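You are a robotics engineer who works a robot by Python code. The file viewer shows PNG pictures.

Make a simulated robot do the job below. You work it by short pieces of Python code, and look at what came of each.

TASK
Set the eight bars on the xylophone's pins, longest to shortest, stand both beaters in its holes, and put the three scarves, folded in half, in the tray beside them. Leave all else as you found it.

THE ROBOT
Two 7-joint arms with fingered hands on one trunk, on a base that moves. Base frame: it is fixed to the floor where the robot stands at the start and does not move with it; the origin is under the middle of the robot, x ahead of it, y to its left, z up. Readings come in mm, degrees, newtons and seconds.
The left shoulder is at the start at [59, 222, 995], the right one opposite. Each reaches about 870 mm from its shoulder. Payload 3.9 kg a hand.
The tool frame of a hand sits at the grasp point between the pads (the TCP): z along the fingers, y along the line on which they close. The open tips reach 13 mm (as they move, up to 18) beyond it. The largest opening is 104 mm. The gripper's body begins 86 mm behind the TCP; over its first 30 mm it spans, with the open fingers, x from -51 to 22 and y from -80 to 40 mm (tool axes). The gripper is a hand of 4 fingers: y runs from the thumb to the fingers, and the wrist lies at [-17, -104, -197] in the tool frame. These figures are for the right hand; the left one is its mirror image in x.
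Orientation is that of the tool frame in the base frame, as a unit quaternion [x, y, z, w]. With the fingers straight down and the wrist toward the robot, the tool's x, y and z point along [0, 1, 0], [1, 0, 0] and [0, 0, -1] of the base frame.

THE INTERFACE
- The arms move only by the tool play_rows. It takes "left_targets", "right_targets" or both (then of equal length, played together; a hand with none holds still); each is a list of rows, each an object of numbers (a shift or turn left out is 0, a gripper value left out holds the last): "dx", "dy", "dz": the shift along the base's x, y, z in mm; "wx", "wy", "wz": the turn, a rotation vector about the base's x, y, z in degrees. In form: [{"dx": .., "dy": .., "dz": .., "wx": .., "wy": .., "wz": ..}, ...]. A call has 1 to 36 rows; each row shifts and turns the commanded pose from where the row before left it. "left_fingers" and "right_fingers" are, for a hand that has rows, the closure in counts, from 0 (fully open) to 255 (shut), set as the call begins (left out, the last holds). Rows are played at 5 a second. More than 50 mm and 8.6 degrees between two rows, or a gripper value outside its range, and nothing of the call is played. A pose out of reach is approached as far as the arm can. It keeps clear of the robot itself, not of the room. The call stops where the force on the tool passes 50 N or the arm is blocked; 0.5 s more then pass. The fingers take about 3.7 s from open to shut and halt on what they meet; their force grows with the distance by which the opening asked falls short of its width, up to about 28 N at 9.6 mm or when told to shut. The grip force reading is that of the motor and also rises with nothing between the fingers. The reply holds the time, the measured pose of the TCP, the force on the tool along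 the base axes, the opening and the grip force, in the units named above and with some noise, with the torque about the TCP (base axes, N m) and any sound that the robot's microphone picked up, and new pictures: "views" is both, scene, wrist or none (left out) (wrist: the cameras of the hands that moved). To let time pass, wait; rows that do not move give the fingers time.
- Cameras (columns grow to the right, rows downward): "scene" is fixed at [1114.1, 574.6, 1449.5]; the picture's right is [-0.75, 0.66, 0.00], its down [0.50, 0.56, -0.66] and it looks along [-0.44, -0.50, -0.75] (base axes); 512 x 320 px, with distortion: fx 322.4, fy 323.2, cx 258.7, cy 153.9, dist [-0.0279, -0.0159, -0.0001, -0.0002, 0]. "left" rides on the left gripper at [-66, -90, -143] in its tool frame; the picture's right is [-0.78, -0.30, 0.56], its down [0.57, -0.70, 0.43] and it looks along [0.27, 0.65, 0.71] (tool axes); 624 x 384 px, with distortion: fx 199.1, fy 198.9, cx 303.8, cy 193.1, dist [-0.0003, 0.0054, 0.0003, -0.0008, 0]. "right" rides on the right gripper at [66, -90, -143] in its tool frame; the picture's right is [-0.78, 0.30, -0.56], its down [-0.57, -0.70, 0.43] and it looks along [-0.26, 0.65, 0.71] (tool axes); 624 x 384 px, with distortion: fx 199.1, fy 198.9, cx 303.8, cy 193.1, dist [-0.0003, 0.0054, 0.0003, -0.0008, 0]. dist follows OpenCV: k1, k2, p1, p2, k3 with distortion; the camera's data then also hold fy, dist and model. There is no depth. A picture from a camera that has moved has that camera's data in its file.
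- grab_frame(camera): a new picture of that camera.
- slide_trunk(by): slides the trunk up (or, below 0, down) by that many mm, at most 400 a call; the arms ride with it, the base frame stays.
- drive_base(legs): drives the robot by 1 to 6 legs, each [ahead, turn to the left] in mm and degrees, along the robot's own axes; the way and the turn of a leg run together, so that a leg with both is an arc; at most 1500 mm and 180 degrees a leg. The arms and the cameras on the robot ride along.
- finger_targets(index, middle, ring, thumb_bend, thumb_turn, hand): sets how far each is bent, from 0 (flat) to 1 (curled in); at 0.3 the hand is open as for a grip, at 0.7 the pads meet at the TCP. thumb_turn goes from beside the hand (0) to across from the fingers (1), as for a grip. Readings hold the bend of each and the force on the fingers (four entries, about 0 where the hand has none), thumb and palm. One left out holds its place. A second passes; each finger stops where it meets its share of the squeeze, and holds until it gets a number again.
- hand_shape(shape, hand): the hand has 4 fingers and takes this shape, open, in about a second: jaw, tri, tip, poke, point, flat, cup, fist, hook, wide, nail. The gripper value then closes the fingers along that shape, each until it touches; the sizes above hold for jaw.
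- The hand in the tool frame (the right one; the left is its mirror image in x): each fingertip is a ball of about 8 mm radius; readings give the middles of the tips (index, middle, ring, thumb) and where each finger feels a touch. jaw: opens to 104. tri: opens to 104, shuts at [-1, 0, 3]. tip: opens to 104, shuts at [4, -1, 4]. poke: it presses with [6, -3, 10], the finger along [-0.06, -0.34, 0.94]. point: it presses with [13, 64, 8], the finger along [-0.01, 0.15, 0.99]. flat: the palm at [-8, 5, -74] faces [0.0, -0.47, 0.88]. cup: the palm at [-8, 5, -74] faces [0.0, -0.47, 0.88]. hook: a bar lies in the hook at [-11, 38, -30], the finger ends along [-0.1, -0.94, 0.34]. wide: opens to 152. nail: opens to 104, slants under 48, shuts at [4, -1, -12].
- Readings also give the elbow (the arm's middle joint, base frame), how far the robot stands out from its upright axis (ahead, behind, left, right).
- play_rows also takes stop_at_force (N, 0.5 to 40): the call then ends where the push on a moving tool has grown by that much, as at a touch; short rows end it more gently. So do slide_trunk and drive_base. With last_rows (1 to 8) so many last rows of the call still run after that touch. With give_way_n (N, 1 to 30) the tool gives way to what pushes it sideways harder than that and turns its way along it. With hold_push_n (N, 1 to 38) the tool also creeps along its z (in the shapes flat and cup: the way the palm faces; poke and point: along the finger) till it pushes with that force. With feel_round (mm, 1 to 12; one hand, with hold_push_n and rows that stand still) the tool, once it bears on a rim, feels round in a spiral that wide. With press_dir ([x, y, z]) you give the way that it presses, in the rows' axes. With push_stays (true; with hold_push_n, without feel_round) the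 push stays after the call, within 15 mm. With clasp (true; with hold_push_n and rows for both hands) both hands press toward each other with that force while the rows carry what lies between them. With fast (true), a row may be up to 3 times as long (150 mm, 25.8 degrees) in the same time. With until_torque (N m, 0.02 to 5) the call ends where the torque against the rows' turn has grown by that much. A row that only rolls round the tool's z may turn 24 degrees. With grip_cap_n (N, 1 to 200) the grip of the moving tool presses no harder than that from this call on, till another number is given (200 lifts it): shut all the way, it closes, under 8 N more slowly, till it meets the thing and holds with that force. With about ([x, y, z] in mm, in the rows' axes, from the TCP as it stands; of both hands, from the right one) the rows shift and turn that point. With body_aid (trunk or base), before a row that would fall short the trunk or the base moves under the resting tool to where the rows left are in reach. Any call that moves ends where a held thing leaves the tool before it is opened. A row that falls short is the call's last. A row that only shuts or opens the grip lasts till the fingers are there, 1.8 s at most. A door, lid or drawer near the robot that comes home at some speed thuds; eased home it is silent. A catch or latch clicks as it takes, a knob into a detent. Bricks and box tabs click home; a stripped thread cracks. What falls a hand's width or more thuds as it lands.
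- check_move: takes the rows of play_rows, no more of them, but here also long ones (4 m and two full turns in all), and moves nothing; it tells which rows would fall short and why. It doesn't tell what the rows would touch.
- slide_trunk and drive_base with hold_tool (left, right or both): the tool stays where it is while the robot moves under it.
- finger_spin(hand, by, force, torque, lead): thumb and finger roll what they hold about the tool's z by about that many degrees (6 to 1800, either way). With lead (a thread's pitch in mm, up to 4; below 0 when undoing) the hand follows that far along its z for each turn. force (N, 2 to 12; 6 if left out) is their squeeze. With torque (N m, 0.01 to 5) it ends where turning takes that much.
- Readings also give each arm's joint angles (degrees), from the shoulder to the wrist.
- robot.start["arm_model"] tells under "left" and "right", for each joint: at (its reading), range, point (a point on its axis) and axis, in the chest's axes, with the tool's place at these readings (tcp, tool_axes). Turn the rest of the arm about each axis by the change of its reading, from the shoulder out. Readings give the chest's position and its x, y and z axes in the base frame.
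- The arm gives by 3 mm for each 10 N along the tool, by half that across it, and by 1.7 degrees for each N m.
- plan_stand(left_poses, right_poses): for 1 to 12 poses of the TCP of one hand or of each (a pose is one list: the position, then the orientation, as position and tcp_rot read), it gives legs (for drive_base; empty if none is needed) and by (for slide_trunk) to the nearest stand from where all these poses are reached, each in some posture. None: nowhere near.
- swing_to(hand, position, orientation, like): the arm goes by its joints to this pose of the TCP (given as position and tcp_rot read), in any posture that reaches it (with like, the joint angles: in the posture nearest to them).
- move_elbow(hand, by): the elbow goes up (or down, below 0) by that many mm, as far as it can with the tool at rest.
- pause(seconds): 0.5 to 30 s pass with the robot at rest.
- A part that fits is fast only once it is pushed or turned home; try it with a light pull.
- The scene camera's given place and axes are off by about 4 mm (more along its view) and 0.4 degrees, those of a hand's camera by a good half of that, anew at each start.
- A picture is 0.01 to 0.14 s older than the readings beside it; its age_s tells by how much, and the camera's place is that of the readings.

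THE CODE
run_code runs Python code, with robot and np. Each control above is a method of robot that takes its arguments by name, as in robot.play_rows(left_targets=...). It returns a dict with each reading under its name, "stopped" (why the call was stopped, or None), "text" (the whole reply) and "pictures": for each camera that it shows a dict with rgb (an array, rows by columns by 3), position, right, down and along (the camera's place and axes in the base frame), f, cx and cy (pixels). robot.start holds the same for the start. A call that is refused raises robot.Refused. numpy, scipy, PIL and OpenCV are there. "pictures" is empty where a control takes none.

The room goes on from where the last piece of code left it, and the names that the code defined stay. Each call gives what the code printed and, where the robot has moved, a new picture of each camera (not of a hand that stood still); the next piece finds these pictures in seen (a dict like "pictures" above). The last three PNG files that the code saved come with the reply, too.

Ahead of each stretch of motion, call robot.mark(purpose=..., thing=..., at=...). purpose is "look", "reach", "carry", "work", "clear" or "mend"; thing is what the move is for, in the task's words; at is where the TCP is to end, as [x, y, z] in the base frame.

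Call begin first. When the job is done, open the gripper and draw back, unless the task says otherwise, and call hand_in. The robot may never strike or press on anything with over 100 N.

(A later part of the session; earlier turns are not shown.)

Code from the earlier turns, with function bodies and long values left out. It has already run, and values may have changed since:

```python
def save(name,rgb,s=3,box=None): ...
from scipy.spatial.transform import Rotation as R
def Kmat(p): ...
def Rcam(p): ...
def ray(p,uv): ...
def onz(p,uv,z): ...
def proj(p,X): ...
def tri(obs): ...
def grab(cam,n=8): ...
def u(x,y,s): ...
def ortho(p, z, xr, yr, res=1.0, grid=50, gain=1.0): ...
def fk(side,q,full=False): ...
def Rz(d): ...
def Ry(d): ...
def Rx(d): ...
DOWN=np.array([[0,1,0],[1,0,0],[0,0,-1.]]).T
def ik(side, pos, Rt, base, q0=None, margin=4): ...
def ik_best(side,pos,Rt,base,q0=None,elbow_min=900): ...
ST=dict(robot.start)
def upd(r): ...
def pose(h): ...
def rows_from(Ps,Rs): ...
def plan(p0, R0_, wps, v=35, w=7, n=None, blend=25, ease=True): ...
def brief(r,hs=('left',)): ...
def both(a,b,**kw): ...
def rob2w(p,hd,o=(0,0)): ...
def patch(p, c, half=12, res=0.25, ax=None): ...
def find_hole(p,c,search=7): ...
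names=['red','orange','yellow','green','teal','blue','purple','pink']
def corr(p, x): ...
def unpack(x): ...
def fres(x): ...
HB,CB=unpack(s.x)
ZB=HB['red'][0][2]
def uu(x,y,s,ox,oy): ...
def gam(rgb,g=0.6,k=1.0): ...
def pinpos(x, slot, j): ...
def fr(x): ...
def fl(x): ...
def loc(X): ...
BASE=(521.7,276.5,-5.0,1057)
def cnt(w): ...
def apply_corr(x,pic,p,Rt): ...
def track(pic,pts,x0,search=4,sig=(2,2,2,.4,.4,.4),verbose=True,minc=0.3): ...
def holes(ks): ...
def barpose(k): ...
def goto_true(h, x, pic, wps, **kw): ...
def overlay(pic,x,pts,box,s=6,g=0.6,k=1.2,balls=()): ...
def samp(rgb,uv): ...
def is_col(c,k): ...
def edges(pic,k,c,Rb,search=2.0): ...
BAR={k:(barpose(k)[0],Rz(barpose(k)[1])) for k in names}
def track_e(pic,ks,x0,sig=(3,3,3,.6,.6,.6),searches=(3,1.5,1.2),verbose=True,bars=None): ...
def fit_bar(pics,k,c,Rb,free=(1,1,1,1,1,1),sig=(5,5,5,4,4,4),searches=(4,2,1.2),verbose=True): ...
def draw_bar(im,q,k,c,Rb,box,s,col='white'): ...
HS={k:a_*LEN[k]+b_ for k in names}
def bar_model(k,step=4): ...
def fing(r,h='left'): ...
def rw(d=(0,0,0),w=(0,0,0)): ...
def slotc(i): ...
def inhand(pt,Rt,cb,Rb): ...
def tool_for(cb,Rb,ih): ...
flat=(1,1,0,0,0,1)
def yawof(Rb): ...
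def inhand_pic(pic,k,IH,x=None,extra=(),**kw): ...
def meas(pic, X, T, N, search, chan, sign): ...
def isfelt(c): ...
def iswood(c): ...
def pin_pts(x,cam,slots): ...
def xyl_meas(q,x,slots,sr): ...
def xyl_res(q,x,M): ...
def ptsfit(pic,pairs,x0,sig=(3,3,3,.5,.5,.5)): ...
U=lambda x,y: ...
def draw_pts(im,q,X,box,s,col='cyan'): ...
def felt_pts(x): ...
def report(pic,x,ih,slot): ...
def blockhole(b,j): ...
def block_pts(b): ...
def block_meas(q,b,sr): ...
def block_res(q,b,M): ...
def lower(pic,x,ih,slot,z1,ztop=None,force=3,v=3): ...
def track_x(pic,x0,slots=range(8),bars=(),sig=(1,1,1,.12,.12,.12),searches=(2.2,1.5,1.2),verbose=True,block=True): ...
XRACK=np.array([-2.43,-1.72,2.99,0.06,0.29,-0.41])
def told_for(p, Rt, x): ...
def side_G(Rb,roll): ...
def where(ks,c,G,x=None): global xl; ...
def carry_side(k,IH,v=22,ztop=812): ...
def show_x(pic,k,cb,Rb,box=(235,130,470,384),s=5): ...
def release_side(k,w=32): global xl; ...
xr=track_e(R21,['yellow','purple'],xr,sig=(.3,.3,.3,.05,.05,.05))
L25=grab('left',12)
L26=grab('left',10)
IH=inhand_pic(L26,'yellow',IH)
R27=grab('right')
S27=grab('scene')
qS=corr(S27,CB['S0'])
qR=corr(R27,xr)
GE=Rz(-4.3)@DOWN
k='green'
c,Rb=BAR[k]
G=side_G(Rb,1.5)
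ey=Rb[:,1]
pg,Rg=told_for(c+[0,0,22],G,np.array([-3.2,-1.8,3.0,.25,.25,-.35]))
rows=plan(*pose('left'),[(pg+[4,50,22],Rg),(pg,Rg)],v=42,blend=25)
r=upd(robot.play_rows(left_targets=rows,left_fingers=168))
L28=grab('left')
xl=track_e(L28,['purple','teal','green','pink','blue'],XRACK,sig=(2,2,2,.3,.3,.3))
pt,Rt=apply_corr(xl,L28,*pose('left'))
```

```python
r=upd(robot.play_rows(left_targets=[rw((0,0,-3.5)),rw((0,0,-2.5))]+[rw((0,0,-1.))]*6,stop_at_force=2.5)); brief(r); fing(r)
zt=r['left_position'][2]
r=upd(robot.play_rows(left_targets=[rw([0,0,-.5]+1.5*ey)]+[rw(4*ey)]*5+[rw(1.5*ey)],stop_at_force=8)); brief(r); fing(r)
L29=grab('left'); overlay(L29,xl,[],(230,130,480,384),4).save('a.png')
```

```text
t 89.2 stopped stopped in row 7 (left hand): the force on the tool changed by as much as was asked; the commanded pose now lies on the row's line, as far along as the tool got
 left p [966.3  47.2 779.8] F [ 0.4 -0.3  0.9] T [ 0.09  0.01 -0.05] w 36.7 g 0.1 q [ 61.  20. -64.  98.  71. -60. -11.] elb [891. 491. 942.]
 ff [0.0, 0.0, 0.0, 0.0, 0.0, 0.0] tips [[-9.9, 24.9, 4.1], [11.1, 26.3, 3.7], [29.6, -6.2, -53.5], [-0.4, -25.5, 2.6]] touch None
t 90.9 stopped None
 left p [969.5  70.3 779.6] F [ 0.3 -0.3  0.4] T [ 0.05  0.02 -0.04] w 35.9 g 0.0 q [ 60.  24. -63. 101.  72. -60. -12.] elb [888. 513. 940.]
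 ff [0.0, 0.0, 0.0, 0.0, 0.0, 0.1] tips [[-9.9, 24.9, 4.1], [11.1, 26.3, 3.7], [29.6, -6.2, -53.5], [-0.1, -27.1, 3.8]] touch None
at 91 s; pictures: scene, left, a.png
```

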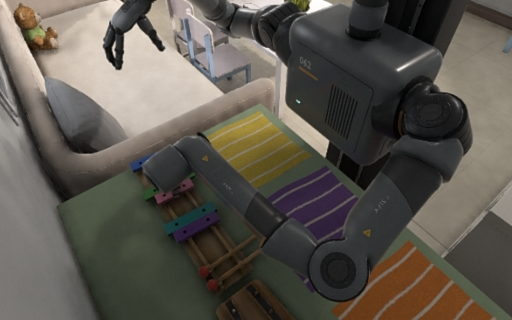

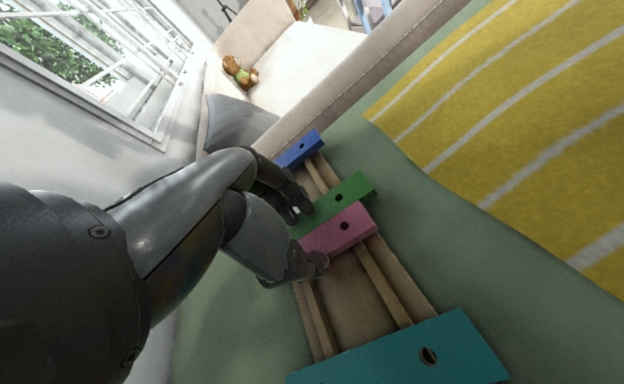

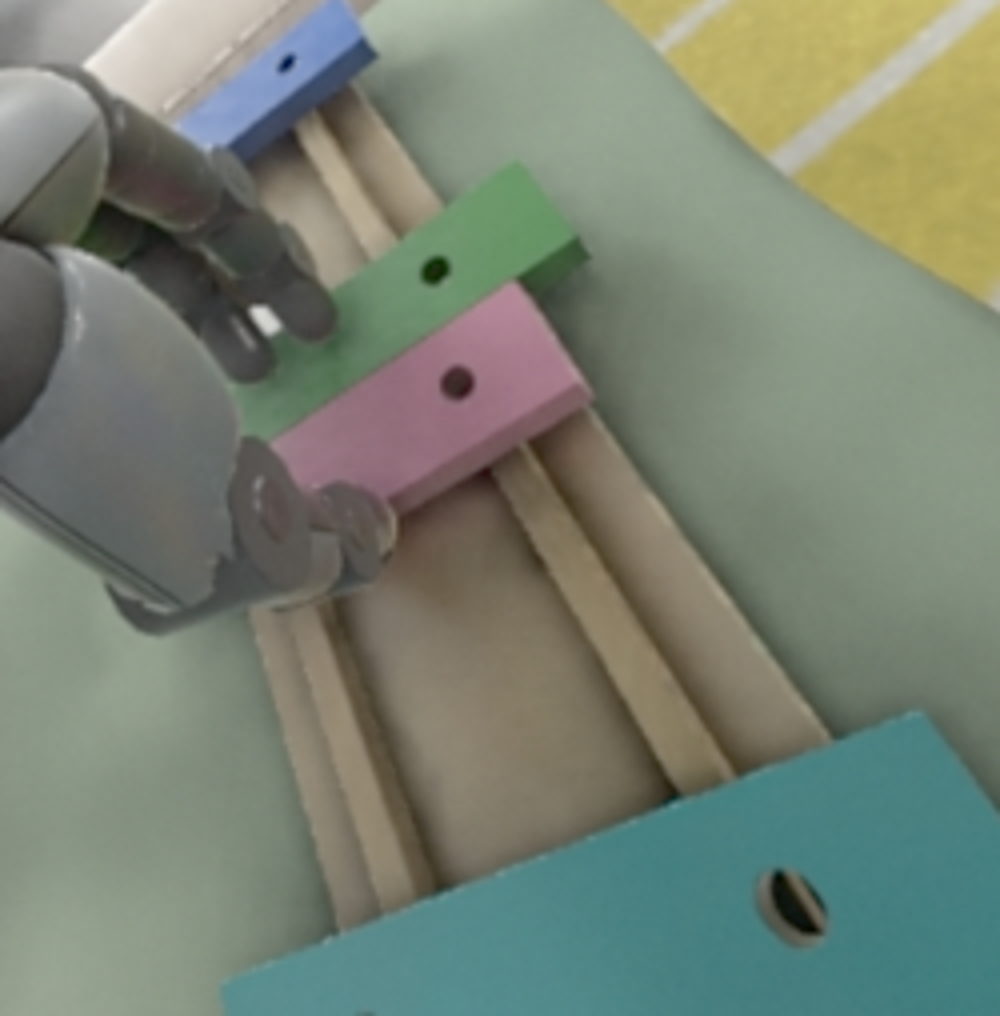

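```python
robot.mark(purpose='work',thing='fourth bar (green)',at=[967.,58.,776.])
r=upd(robot.play_rows(left_targets=[rw((0,0,-1.5)),rw()],hold_push_n=3)); brief(r); fing(r)
r=upd(robot.play_rows(left_targets=[rw(-2*ey)]+[rw(-3*ey)]*3+[rw(-1*ey)],left_fingers=cnt(58),hold_push_n=3)); brief(r); fing(r)
L30=grab('left'); overlay(L30,xl,[],(230,130,480,384),4).save('a.png')
```

```text
t 91.8 stopped None
 left p [969.5  69.8 777.4] F [ 0.1 -0.2  3.8] T [-0.02  0.02 -0.02] w 36.0 g 0.0 q [ 59.  24. -63. 101.  72. -60. -12.] elb [888. 512. 939.]
 ff [3.2, 0.3, 0.0, 0.0, 0.0, 0.0] tips [[-9.9, 24.9, 4.1], [11.1, 26.3, 3.7], [29.6, -6.2, -53.5], [-0.1, -27.1, 3.8]] touch [[-13.4, 25.6, 12.7], None, None, None]
t 93.2 stopped None
 left p [967.7  58.3 774.2] F [-0.2  0.4  1. ] T [ 0.05 -0.06  0.01] w 58.1 g 0.1 q [ 60.  22. -63.  99.  71. -60. -12.] elb [889. 501. 939.]
 ff [0.1, 0.0, 0.0, 0.1, 0.5, 0.1] tips [[-10.1, 36.5, 4.0], [11.9, 36.9, 3.5], [29.6, -6.2, -53.5], [0.2, -38.2, 3.8]] touch [None, None, None, [-0.2, -31.6, 7.3]]
at 93 s; pictures: scene, left, a.png
```

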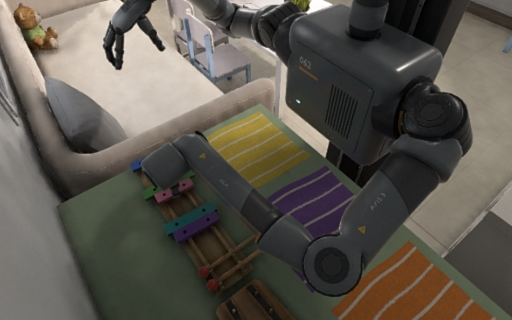

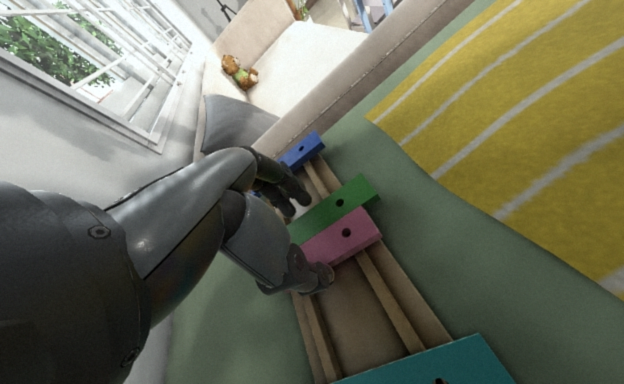

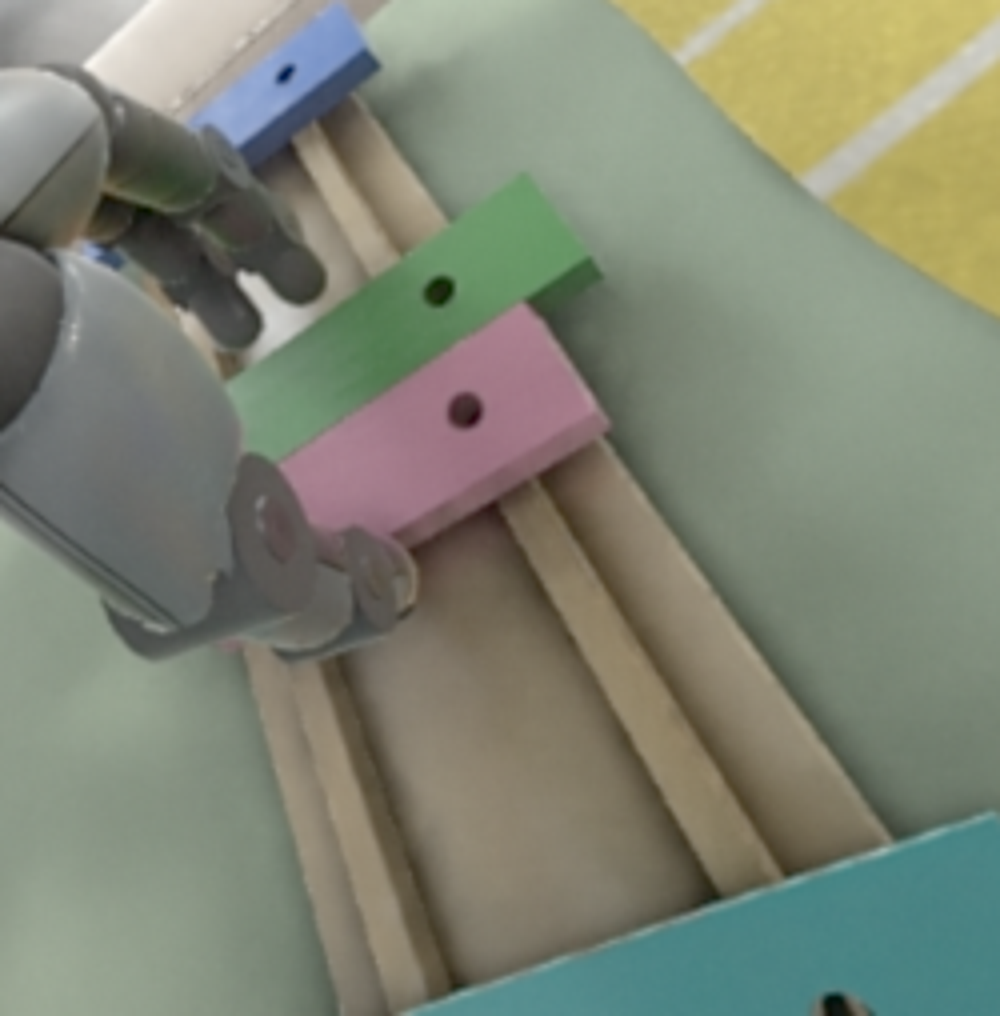

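```python
GE=Rz(yawof(Rb))@DOWN
robot.mark(purpose='reach',thing='fourth bar (green)',at=[float(c[0]),float(c[1]),752.])
p0,R0_=pose('left')
rows=plan(p0,R0_,[(p0+[0,0,20],R0_),(c+[3,2,38],GE)],v=20,w=8,blend=5)
print(len(rows),robot.check_move(left_targets=rows)['text'][:300])
tg=slotc(4); tg[2]=795
r2=plan(c+[3,2,38],GE,[(np.array([1010,410,805.]),GE),(tg,GE)],v=45)
print(len(rows+r2),robot.check_move(left_targets=(rows+r2)[:36])['text'][:600])
```

```text
15 every row is in reach
left fingertips at the last pose, as now bent (base frame): [[1001.0, 33.0, 802.0], [1004.0, 54.0, 802.0], [962.0, 78.0, 860.0], [928.0, 53.0, 803.0]]
29 every row is in reach
left fingertips at the last pose, as now bent (base frame): [[1053.0, 567.0, 790.0], [1055.0, 587.0, 790.0], [1014.0, 612.0, 848.0], [980.0, 586.0, 791.0]]
at 93 s; pictures: scene
```

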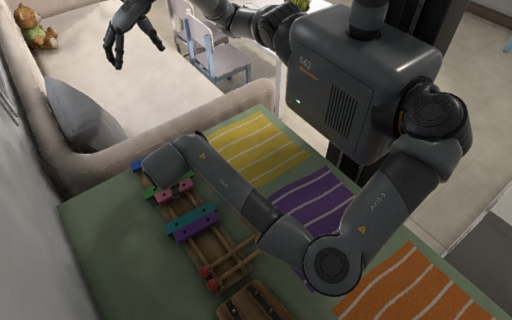

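```python
r=upd(robot.play_rows(left_targets=rows,left_fingers=0)); brief(r); fing(r)
r=upd(robot.hand_shape(shape='wide',hand='left')); brief(r); fing(r); print(r['left_bend'])
L31=grab('left'); R31=grab('right'); S31=grab('scene')
xl=track_e(L31,['green','pink','blue','teal'],np.array([-1.,-1,3,0,.3,0]),sig=(3,3,3,.5,.5,.5),searches=(5,3,1.5,1.2)); pt,Rt=apply_corr(xl,L31,*pose('left')); print(GE.T@(pt-c),np.degrees(R.from_matrix(Rt@GE.T).as_rotvec()))
tips=[(pt+Rt@np.array(t),8) for t in ST['left_fingertips']]
box=(200,100,480,384); im=overlay(L31,xl,[],box,4,balls=tips)
for kk_ in ['green','pink','blue']: draw_bar(im,corr(L31,xl),kk_,*BAR[kk_],box,4)
im.save('a.png'); overlay(R31,xr,[],(0,0,280,260),5,balls=tips).save('b.png')
```

```text
t 96.7 stopped None
 left p [965.7  47.8 805.7] F [0.2 0.1 0.3] T [-0.01  0.05 -0.01] w 96.2 g 0.1 q [  64.    7.  -73.  100.   25. -100.   92.] elb [878. 422. 934.]
 ff [0.0, 0.1, 0.0, 0.0, 0.0, 0.1] tips [[-12.0, 58.6, 3.0], [10.6, 60.2, 3.8], [29.6, -6.2, -53.5], [-0.1, -59.4, 1.0]] touch None
t 97.6 stopped None
 left p [965.8  47.7 806.4] F [ 0.2 -0.1  0.4] T [ 0.01  0.05 -0.01] w 148.4 g 0.0 q [  64.    6.  -72.  100.   25. -100.   91.] elb [878. 422. 934.]
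 ff [0.0, 0.0, 0.0, 0.0, 0.0, 0.0] tips [[-14.9, 81.6, -12.9], [10.7, 81.7, -12.3], [37.4, 77.8, -13.2], [-0.2, -82.8, -13.8]] touch None
[0.14, 0.17, 0.17, 0.0, 0.96]
corr [ 1.38  5.05  7.83 -1.22  2.01 -0.29] n 298 mad 0.34
[  3.29   0.13 -41.45] [-1.47  1.94 -0.42]
at 98 s; pictures: scene, left, a.png, b.png
```

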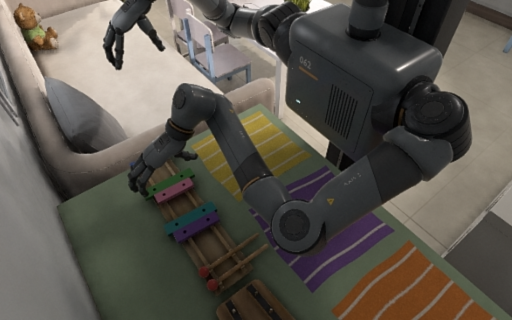

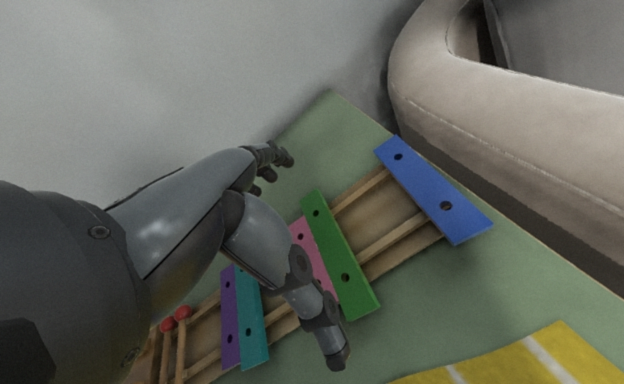

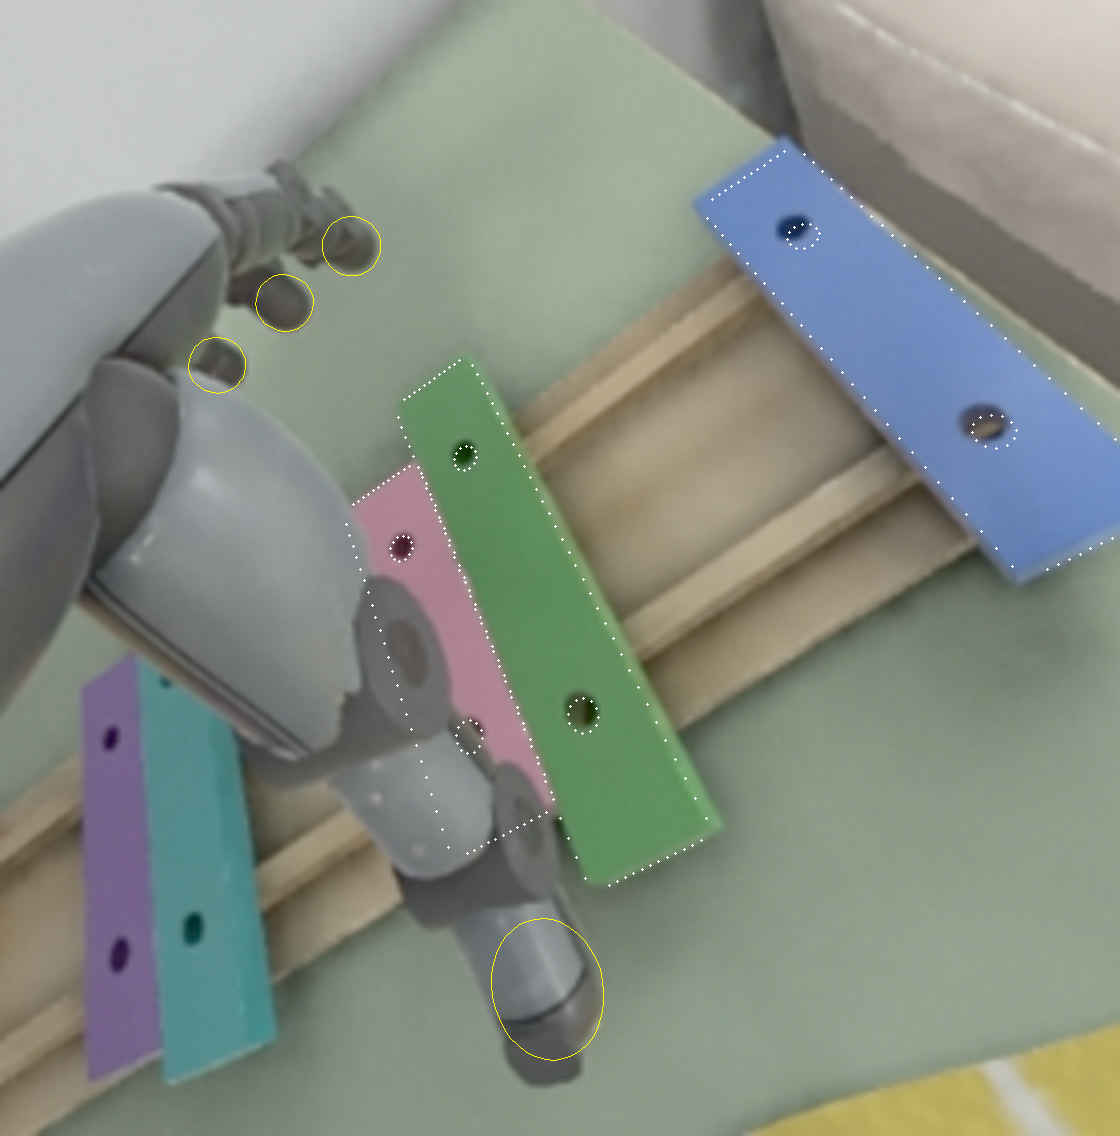

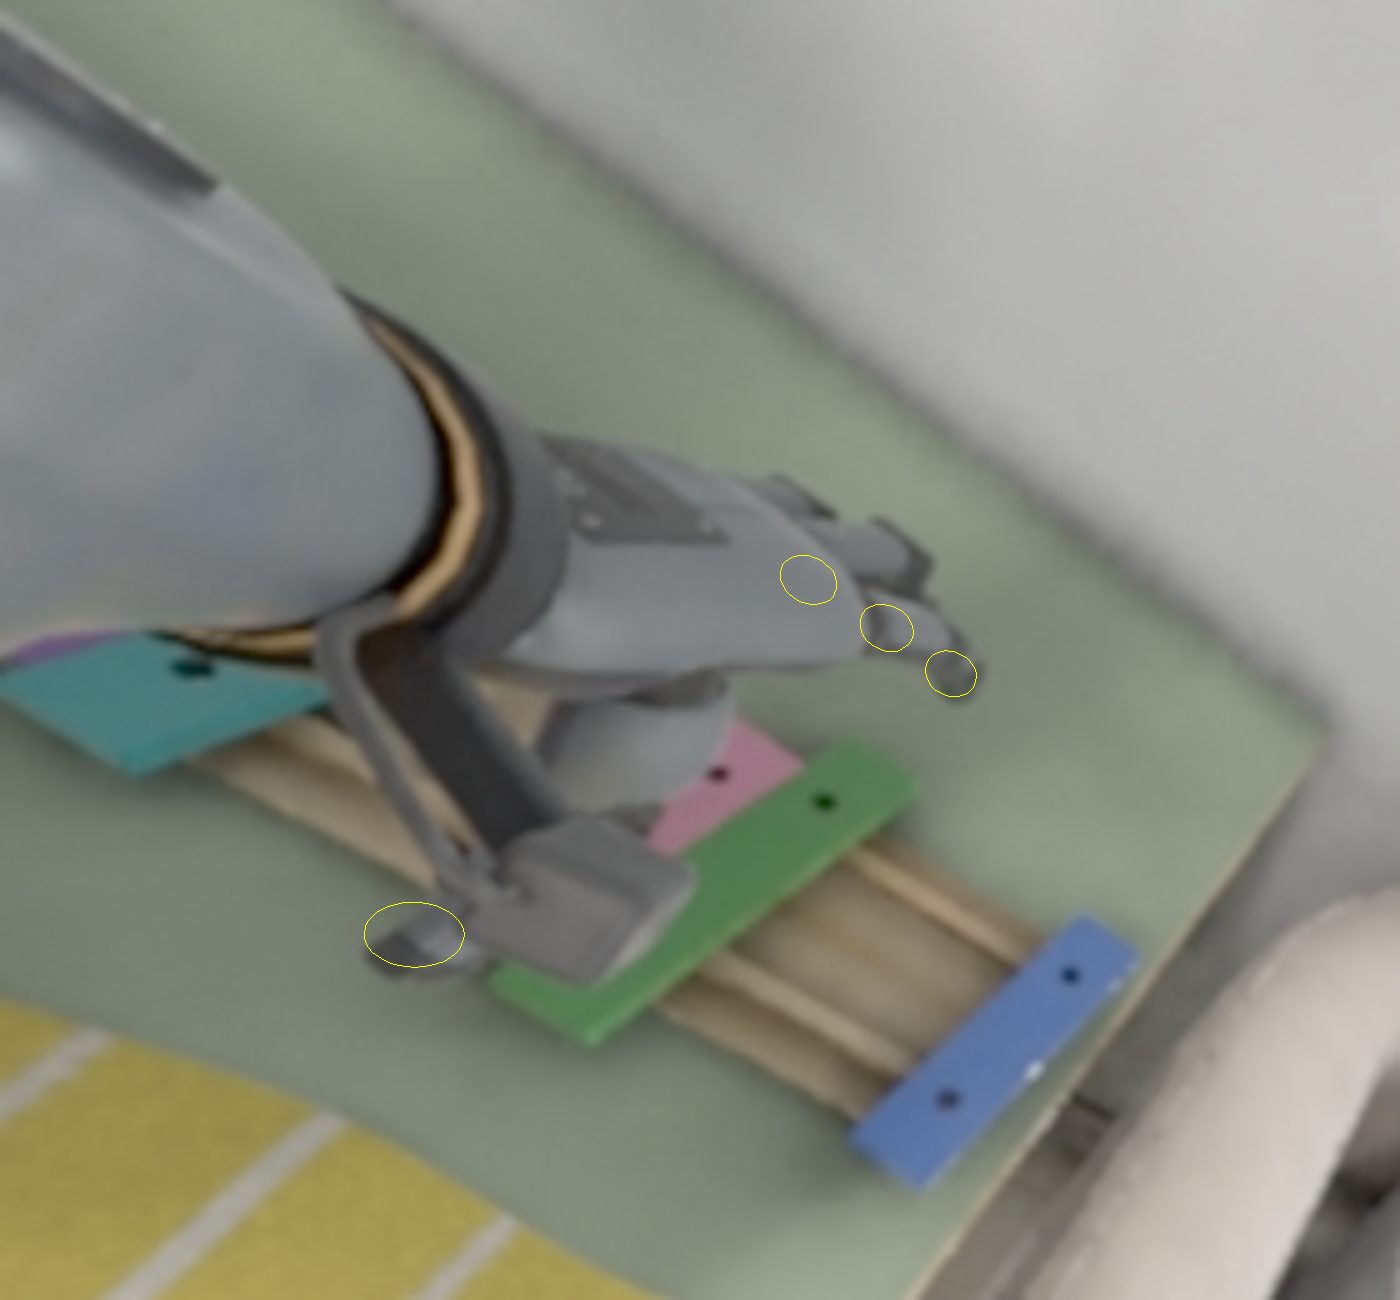

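```python
def toolcam(pic,p,Rt):
    q=dict(pic); q['position']=Rt.T@(np.array(pic['position'])-p); M=Rcam(pic)@Rt; q['right'],q['down'],q['along']=M; return q
def onx(q,uv,x): d=ray(q,uv); return q['position']+d*(x-q['position'][0])/d[0]
qT=toolcam(L31,*pose('left'))
for nm,uv in [('wide MCP',uu(403,655,4,200,100)),('wide IP',uu(522,830,4,200,100)),('open MCP',u(745,648,2.5)),('open IP',u(818,718,2.5)),('w36 MCP',uu(620,985,8,220,135)),('w36 IP',uu(785,1005,8,220,135))]:
    print(nm,[onx(qT,uv,x).round(0) for x in(-9,-12,-14)])
qR=corr(R31,xr); qS=corr(S31,CB['S0'])
for k in ('green','pink','blue'): BAR[k]=fit_bar([qS,qR],k,*BAR[k],free=flat)
x0=ptsfit(L31,[(BAR['blue'][0]+BAR['blue'][1]@[HS['blue'],0,0],uu(793,227,4,200,100)),(BAR['blue'][0]-BAR['blue'][1]@[HS['blue'],0,0],uu(984,422,4,200,100)),
 (BAR['green'][0]+BAR['green'][1]@[HS['green'],0,0],uu(463,454,4,200,100)),(BAR['green'][0]-BAR['green'][1]@[HS['green'],0,0],uu(582,710,4,200,100)),
 (BAR['teal'][0]-BAR['teal'][1]@[HS['teal'],0,0],uu(192,929,4,200,100)),(BAR['purple'][0]+BAR['purple'][1]@[HS['purple'],0,0],uu(111,738,4,200,100))],np.zeros(6))
xl=track_e(L31,['green','pink','blue','teal','purple'],x0,sig=(1,1,1,.2,.2,.2),searches=(2,1.2)); c,Rb=BAR['green']; GE=Rz(yawof(Rb))@DOWN
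pt,Rt=apply_corr(xl,L31,*pose('left')); print(GE.T@(pt-c),np.degrees(R.from_matrix(Rt@GE.T).as_rotvec()))
```

```text
wide MCP [array([ -9., -41., -41.]), array([-12., -44., -47.]), array([-14., -46., -50.])]
wide IP [array([ -9., -66., -23.]), array([-12., -67., -29.]), array([-14., -68., -33.])]
open MCP [array([ -9., -39., -43.]), array([-12., -41., -48.]), array([-14., -43., -52.])]
open IP [array([ -9., -53., -17.]), array([-12., -55., -24.]), array([-14., -56., -28.])]
w36 MCP [array([ -9., -38., -43.]), array([-12., -41., -48.]), array([-14., -43., -52.])]
w36 IP [array([ -9., -34., -16.]), array([-12., -37., -23.]), array([-14., -39., -27.])]
green shift [-0.27 -2.27 -0.    0.    0.   -0.02] n [101, 83] mad 0.20 sd [0.15 0.09 0.   0.   0.   0.11]
pink shift [-0.76 -2.51 -0.    0.    0.    0.3 ] n [94, 32] mad 0.09 sd [0.11 0.1  0.   0.   0.   0.21]
blue shift [-0.18 -0.17  0.    0.   -0.   -0.07] n [7, 106] mad 0.25 sd [0.14 0.1  0.   0.   0.   0.16]
pts [-4.14 -1.14  2.02  0.32  0.58 -0.39] [[0.1, 0.3], [0.2, -0.1], [0.2, -0.1], [-0.5, -0.1], [0.1, -0.0], [-0.2, 0.2]]
corr [-4.09 -1.66  2.26  0.39  0.64 -0.37] n 441 mad 0.19
[  2.59  -1.4  -39.63] [ 0.14  0.58 -0.48]
at 98 s; pictures: none, as the robot has not moved
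```

```python
TT=np.array(ST['left_fingertips'][3])
def thumb_at(X,G): return X-G@TT
ey=Rb[:,1]
tgt=thumb_at(c+[0,0,7.5+1.5]-2*ey,GE)
robot.mark(purpose='work',thing='fourth bar (green)',at=[float(v) for v in tgt-22*ey])
rows=goto_true('left',xl,L31,[(tgt+[-8,0,14],GE),(tgt,GE)],v=25,blend=10)
print(robot.check_move(left_targets=rows+[rw(-22*ey)])['text'][:120])
r=upd(robot.play_rows(left_targets=rows)); brief(r); fing(r)
r=upd(robot.play_rows(left_targets=[rw(),rw(),rw(-2*ey)]+[rw(-5*ey)]*4+[rw(-2*ey)],hold_push_n=2.5)); brief(r); fing(r)
L32=grab('left'); overlay(L32,xl,[],(130,130,580,384),3).save('a.png')
```

```text
every row is in reach
left fingertips at the last pose, as now bent (base frame): [[1125.0, -14.0, 775.0], [1128.0, 12.0
t 99.3 stopped None
 left p [1047.8   32.2  761.8] F [0.2 0.1 0.4] T [-0.02  0.05 -0.02] w 151.4 g 0.0 q [ 68.   5. -76.  81.  29. -84.  88.] elb [883. 407. 952.]
 ff [0.0, 0.0, 0.0, 0.0, 0.1, 0.1] tips [[-14.9, 82.7, -14.4], [11.2, 84.2, -12.8], [36.0, 83.1, -16.3], [-0.3, -84.3, -14.9]] touch None
t 101.3 stopped None
 left p [1045.1    7.7  757.7] F [0.3 0.  0.6] T [ 0.01  0.08 -0.01] w 151.3 g 0.0 q [ 70.  -0. -76.  74.  29. -83.  88.] elb [875. 382. 954.]
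 ff [0.0, 0.0, 0.0, 0.0, 0.1, 0.0] tips [[-14.9, 82.7, -14.4], [11.2, 84.2, -12.8], [36.0, 83.1, -16.3], [-0.3, -84.3, -14.9]] touch None
at 101 s; pictures: scene, left, a.png
```

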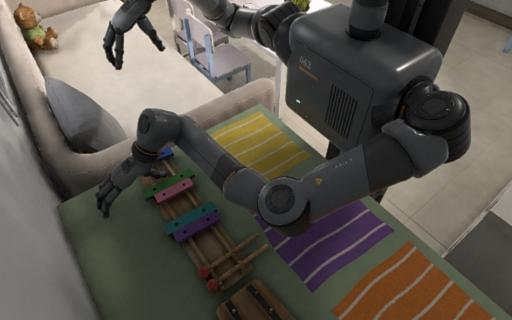

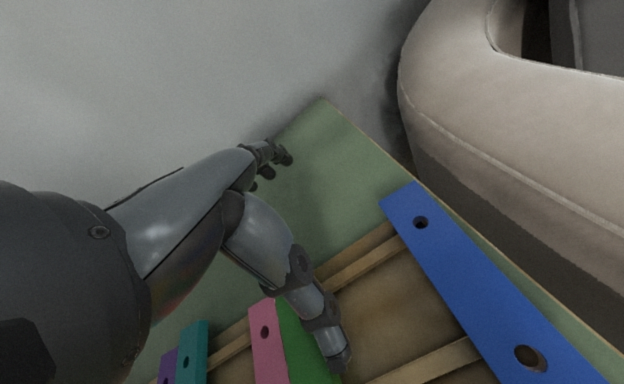

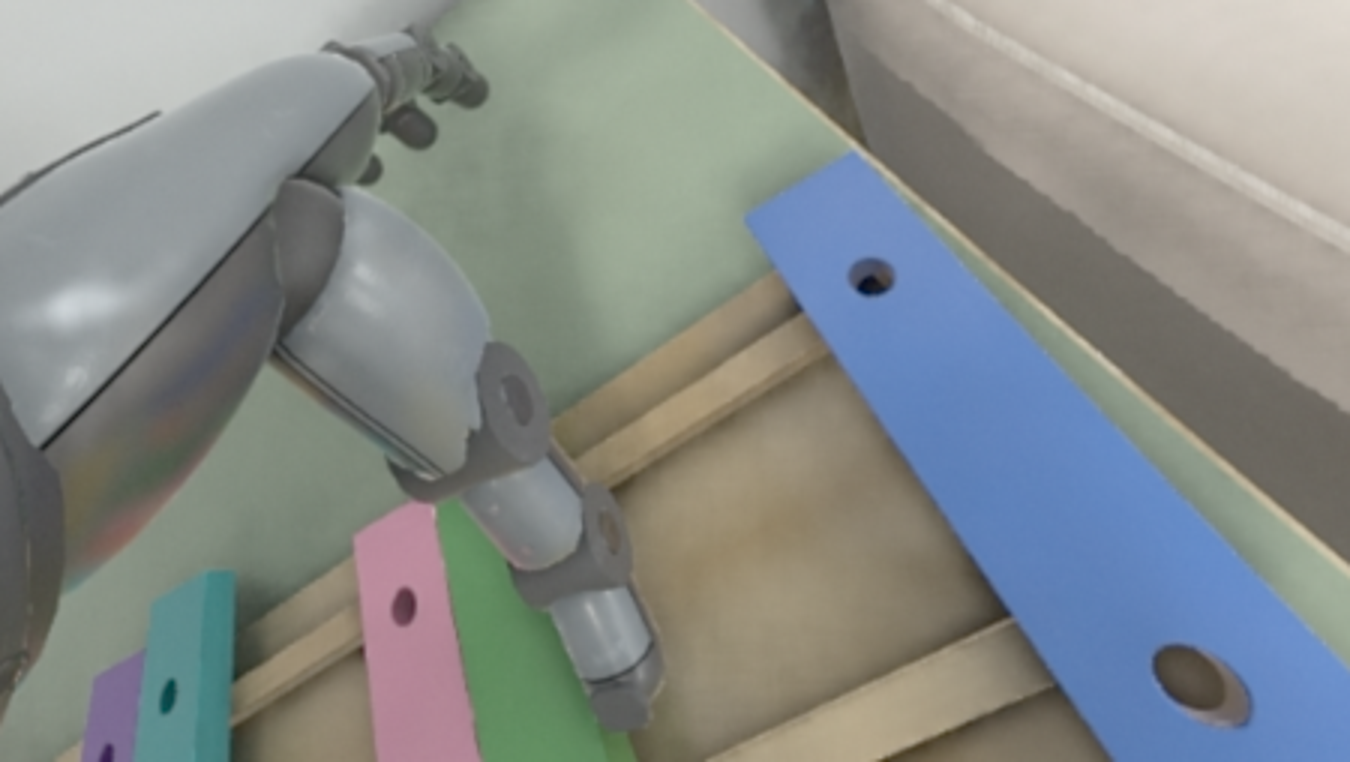

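```python
TT=np.array(ST['left_fingertips'][3]); cp,Rp=BAR['pink']
tgt=thumb_at(cp+[0,0,7.0]+1*ey,GE)
robot.mark(purpose='mend',thing='fourth bar (green)',at=[float(v) for v in tgt+22*ey])
pt,Rt=apply_corr(xl,L32,*pose('left'))
rows=plan(pt,Rt,[(pt+[0,0,7],GE),(tgt+[0,0,6],GE),(tgt,GE)],v=18,blend=5)
r=upd(robot.play_rows(left_targets=rows)); brief(r); fing(r)
r=upd(robot.play_rows(left_targets=[rw((0,0,-1)),rw((0,0,-.7)),rw()],hold_push_n=3)); brief(r); fing(r)
```

```text
t 103.0 stopped None
 left p [1051.6   65.3  760.2] F [-0.3 -0.6  2.6] T [0.04 0.19 0.06] w 151.4 g 0.0 q [ 65.  11. -75.  88.  26. -86.  88.] elb [886. 440. 941.]
 ff [0.0, 0.1, 0.0, 0.0, 1.9, 0.1] tips [[-14.9, 82.7, -14.4], [11.2, 84.2, -12.8], [36.0, 83.1, -16.3], [-1.6, -83.8, -15.3]] touch [None, None, None, [-0.9, -84.8, -6.7]]
t 104.0 stopped None
 left p [1051.5   65.1  759.3] F [-0.2 -0.5  3.4] T [0.02 0.29 0.04] w 151.4 g 0.0 q [ 65.  10. -75.  87.  26. -86.  87.] elb [885. 439. 941.]
 ff [0.0, 0.1, 0.0, 0.0, 2.7, 0.0] tips [[-14.9, 82.7, -14.4], [11.2, 84.2, -12.8], [36.0, 83.1, -16.3], [0.1, -83.2, -15.2]] touch [None, None, None, [-0.1, -84.0, -7.7]]
at 104 s; pictures: scene, left
```

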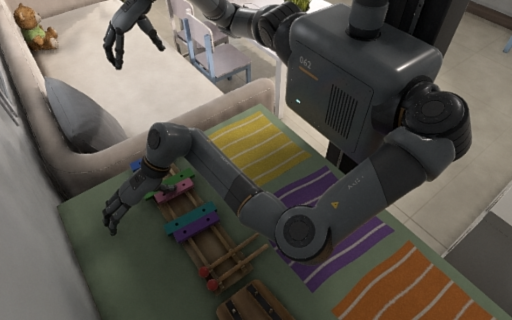

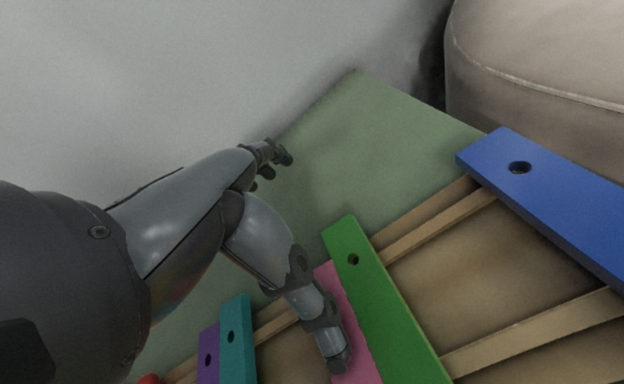

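```python
r=upd(robot.play_rows(left_targets=[rw(2*ey),rw(3*ey),rw(3*ey)],hold_push_n=3)); brief(r); fing(r)
L33=grab('left'); S33=grab('scene'); R33=grab('right'); overlay(L33,xl,[],(130,130,580,384),3).save('a.png')
for k in ('green','pink'): fit_bar([corr(S33,CB['S0']),corr(R33,xr)],k,*BAR[k],free=flat,searches=(5,3,1.2))
```

```text
t 105.0 stopped None
 left p [1052.9   73.2  759.6] F [ 0.3 -1.3  3.1] T [0.07 0.3  0.08] w 151.4 g 0.1 q [ 64.  12. -75.  89.  26. -86.  87.] elb [886. 447. 940.]
 ff [0.0, 0.1, 0.0, 0.0, 2.7, 0.1] tips [[-14.9, 82.7, -14.4], [11.2, 84.2, -12.8], [36.0, 83.1, -16.3], [0.1, -83.2, -15.2]] touch [None, None, None, [-0.1, -84.2, -7.7]]
green shift [-0.08 -0.35 -0.   -0.    0.    0.16] n [64, 104] mad 0.20 sd [0.16 0.07 0.   0.   0.   0.11]
pink shift [ 1.46  7.57  0.    0.    0.   -0.27] n [83, 61] mad 0.09 sd [0.08 0.08 0.   0.   0.   0.15]
at 105 s; pictures: scene, left, a.png
```

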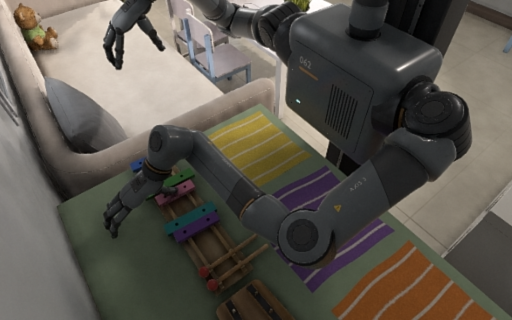

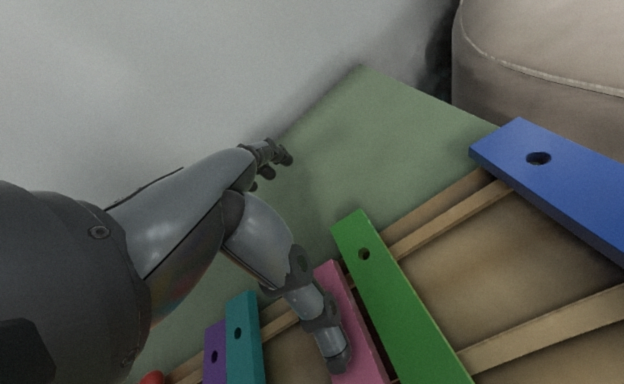

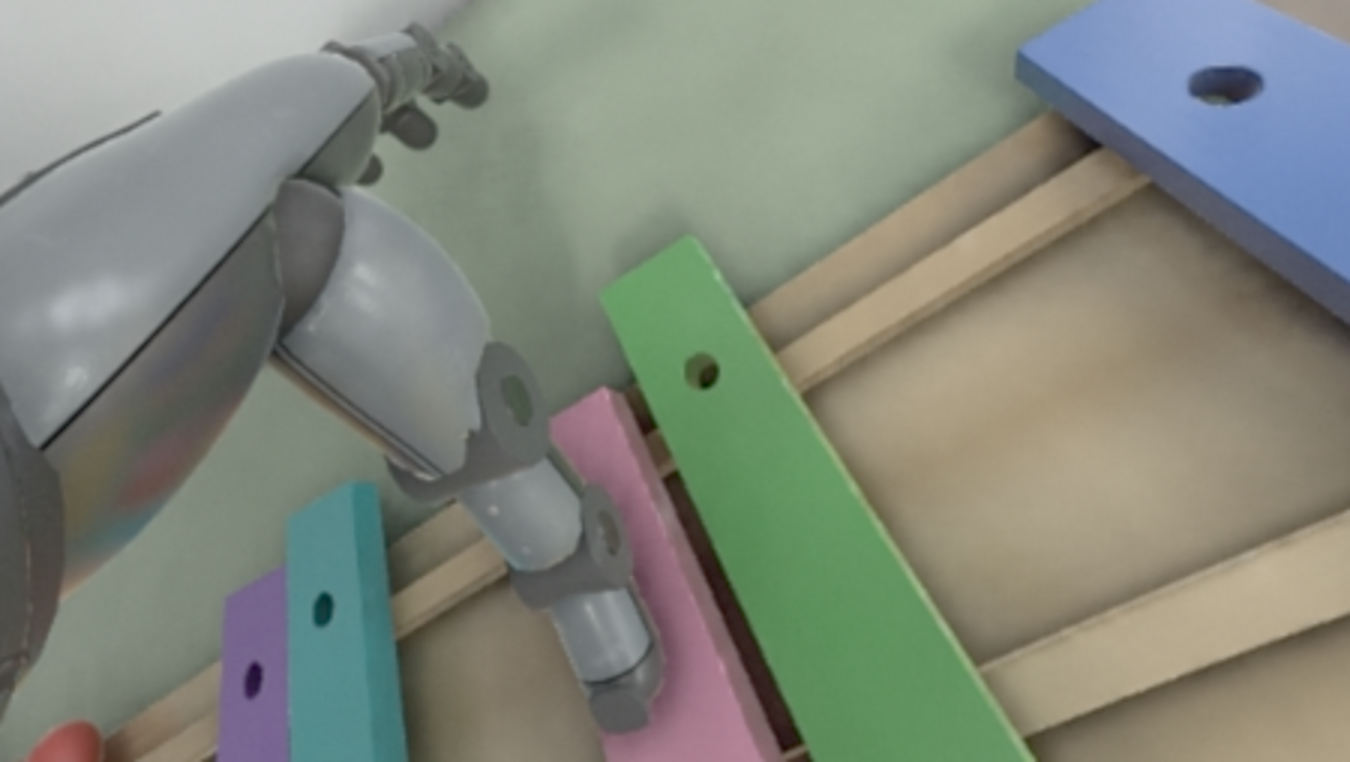

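```python
r=upd(robot.play_rows(left_targets=[rw(4*ey),rw(5*ey),rw(5*ey),rw(2.5*ey)],hold_push_n=3)); brief(r); fing(r)
cp,Rp=BAR['purple']; ey2=Rp[:,1]
tgt=thumb_at(cp+[0,0,7.0]+1*ey2,GE)
robot.mark(purpose='work',thing='fifth bar (teal)',at=[float(v) for v in tgt+24*ey2])
pt,Rt=apply_corr(xl,L33,*pose('left'))
rows=plan(pt,Rt,[(pt+[0,0,9],GE),(tgt+[0,0,9],GE),(tgt,GE)],v=25,blend=6)
r=upd(robot.play_rows(left_targets=rows)); brief(r); fing(r)
r=upd(robot.play_rows(left_targets=[rw((0,0,-.5)),rw()],hold_push_n=3)); brief(r); fing(r)
if r['left_finger forces'][4]>1.5:
    r=upd(robot.play_rows(left_targets=[rw(2*ey2)]+[rw(5*ey2)]*4+[rw(2.5*ey2)],hold_push_n=3)); brief(r); fing(r)
S34=grab('scene'); R34=grab('right'); ortho(corr(S34,CB['S0']),ZB,(860,1080),(-100,360),0.35,gain=1.5,grid=10).save('b.png')
```

```text
t 106.2 stopped None
 left p [1054.4   89.4  759.7] F [ 0.2 -1.6  3.3] T [0.08 0.3  0.11] w 150.9 g 0.1 q [ 63.  15. -74.  92.  26. -86.  87.] elb [887. 463. 937.]
 ff [0.0, 0.1, 0.1, 0.0, 2.8, 0.0] tips [[-14.9, 82.7, -14.4], [11.2, 84.2, -12.8], [36.0, 83.1, -16.3], [0.0, -83.5, -13.8]] touch [None, None, None, [-0.1, -84.4, -7.1]]
t 108.0 stopped None
 left p [1065.8  189.1  759.5] F [ 1.1 -0.8  4.1] T [0.07 0.36 0.04] w 151.4 g 0.1 q [ 55.  32. -71. 108.  24. -84.  83.] elb [875. 558. 931.]
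 ff [0.0, 0.0, 0.0, 0.0, 3.4, 0.0] tips [[-14.9, 82.7, -14.4], [11.2, 84.2, -12.8], [36.0, 83.1, -16.3], [-0.7, -84.2, -14.3]] touch [None, None, None, [-0.6, -84.2, -7.5]]
t 108.5 stopped None
 left p [1065.9  189.3  759.3] F [ 1.  -1.   3.9] T [0.07 0.37 0.05] w 151.4 g 0.0 q [ 55.  32. -71. 108.  24. -84.  83.] elb [875. 558. 931.]
 ff [0.0, 0.1, 0.0, 0.1, 3.2, 0.0] tips [[-14.9, 82.7, -14.4], [11.2, 84.2, -12.8], [36.0, 83.1, -16.3], [-0.1, -84.5, -15.0]] touch [None, None, None, [0.4, -84.0, -7.9]]
t 110.2 stopped None
 left p [1069.7  213.1  759.7] F [-0.2 -1.8  3.5] T [0.12 0.28 0.14] w 151.4 g 0.1 q [ 53.  36. -70. 111.  25. -83.  82.] elb [869. 579. 932.]
 ff [0.1, 0.0, 0.0, 0.0, 2.9, 0.1] tips [[-14.9, 82.7, -14.4], [11.2, 84.2, -12.8], [36.0, 83.1, -16.3], [-0.1, -84.5, -15.0]] touch [None, None, None, [0.1, -83.0, -8.2]]
at 110 s; pictures: scene, left, b.png
```

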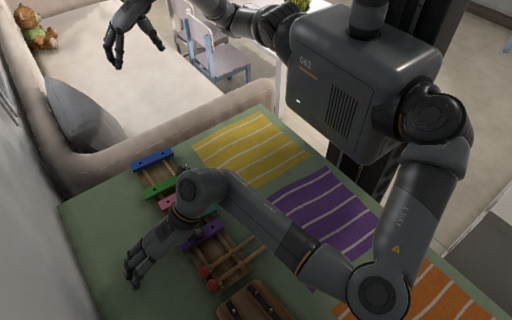

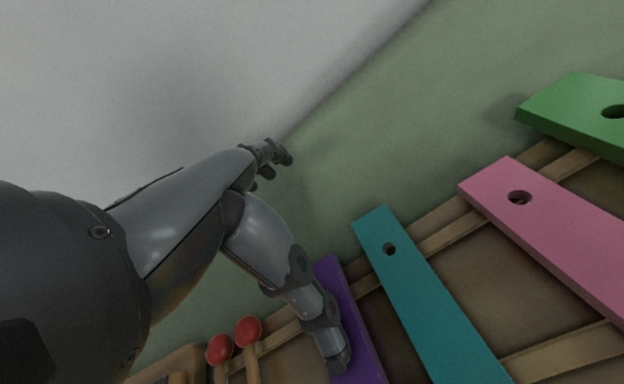

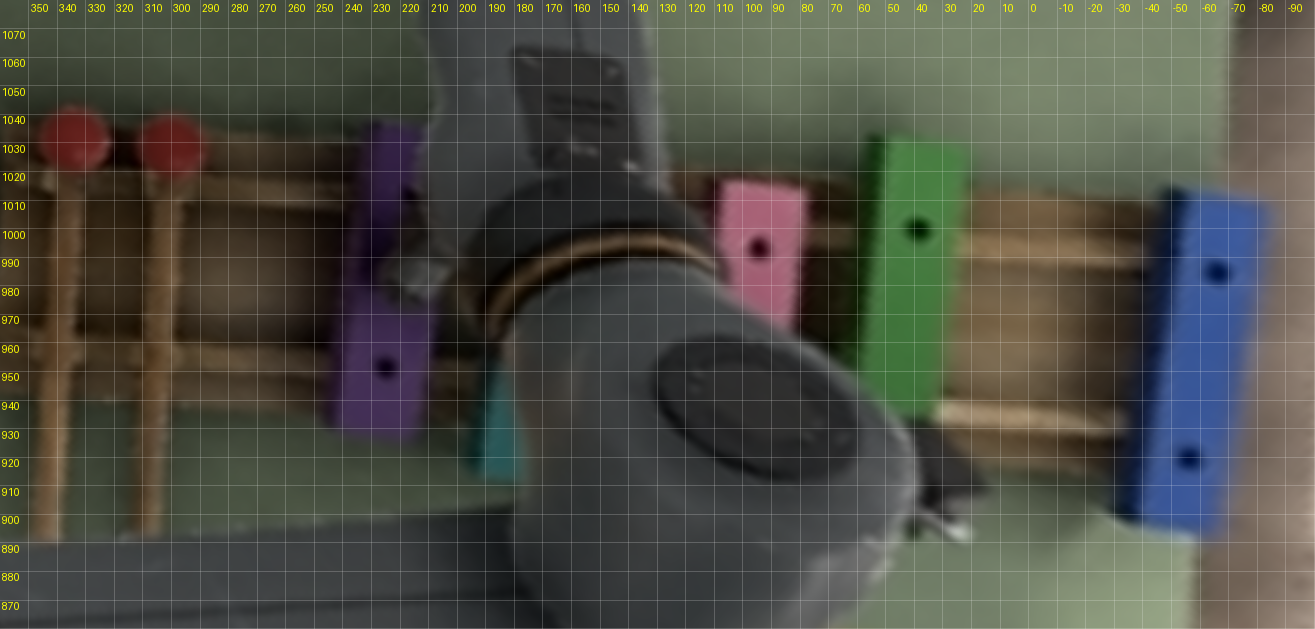

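```python
k='green'; c,Rb=BAR[k]; G=side_G(Rb,1.5); ey=Rb[:,1]
robot.mark(purpose='reach',thing='fourth bar (green)',at=[float(c[0]),float(c[1]),768.])
p0,R0_=pose('left')
rows=plan(p0,R0_,[(p0+[0,0,14],R0_),(np.array([1020,140,815.]),Rz(-30)@R0_)],v=30,w=7,blend=8)
r=upd(robot.play_rows(left_targets=rows)); 
r=upd(robot.hand_shape(shape='tri',hand='left')); brief(r)
XR2=np.array([-3.3,-1.9,3.2,.3,.25,-.33])
pg,Rg=told_for(c+[0,0,22],G,XR2)
rows=plan(*pose('left'),[(pg+[0,0,10],Rg),(pg,Rg)],v=25,w=6,blend=10)
r=upd(robot.play_rows(left_targets=rows,left_fingers=168)); brief(r); fing(r)
L35=grab('left'); R35=grab('right'); qR=corr(R35,xr)
BAR['pink']=fit_bar([qR,corr(L35,XR2)],'pink',[966,96,ZB],Rz(-7.5),free=flat); BAR['green']=fit_bar([qR,corr(S34,CB['S0'])],'green',*BAR['green'],free=flat); c,Rb=BAR['green']
xl=track_e(L35,['teal','green','pink','blue'],XR2,sig=(1.5,1.5,1,.2,.2,.2)); pt,Rt=apply_corr(xl,L35,*pose('left')); print(G.T@(pt-c),np.degrees(R.from_matrix(Rt@G.T).as_rotvec()))
box=(230,100,480,384); im=overlay(L35,xl,[],box,4)
for kk_ in ['green','pink','blue']: draw_bar(im,corr(L35,xl),kk_,*BAR[kk_],box,4)
im.save('a.png')
```

```text
t 113.0 stopped None
 left p [1020.9  140.4  813.8] F [ 0.3 -0.4  0.5] T [ 0.07  0.07 -0.01] w 102.1 g 0.0 q [ 60.  35. -69. 116.  36. -74.  60.] elb [888. 562. 961.]
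t 116.0 stopped None
 left p [965.8  45.3 788. ] F [0.5 0.2 0.2] T [-0.03  0.03 -0.03] w 36.1 g 0.1 q [ 70.  24. -70.  98.  78. -54.  -8.] elb [907. 494. 985.]
 ff [0.0, 0.0, 0.0, 0.1, 0.1, 0.0] tips [[-9.5, 25.9, 4.5], [11.3, 24.7, 4.3], [30.3, -6.6, -53.3], [0.1, -25.9, 3.0]] touch None
pink shift [ 0.15  1.84 -0.    0.   -0.    0.53] n [50, 94] mad 0.20 sd [0.06 0.04 0.   0.   0.   0.08]
green shift [-0.14 -0.16 -0.   -0.   -0.    0.39] n [64, 69] mad 0.18 sd [0.17 0.08 0.   0.   0.   0.14]
corr [-3.97 -1.96  4.21  0.43  0.22 -0.39] n 208 mad 0.18
[ -0.83   0.15 -22.95] [0.44 0.24 0.04]
at 116 s; pictures: scene, left, a.png
```

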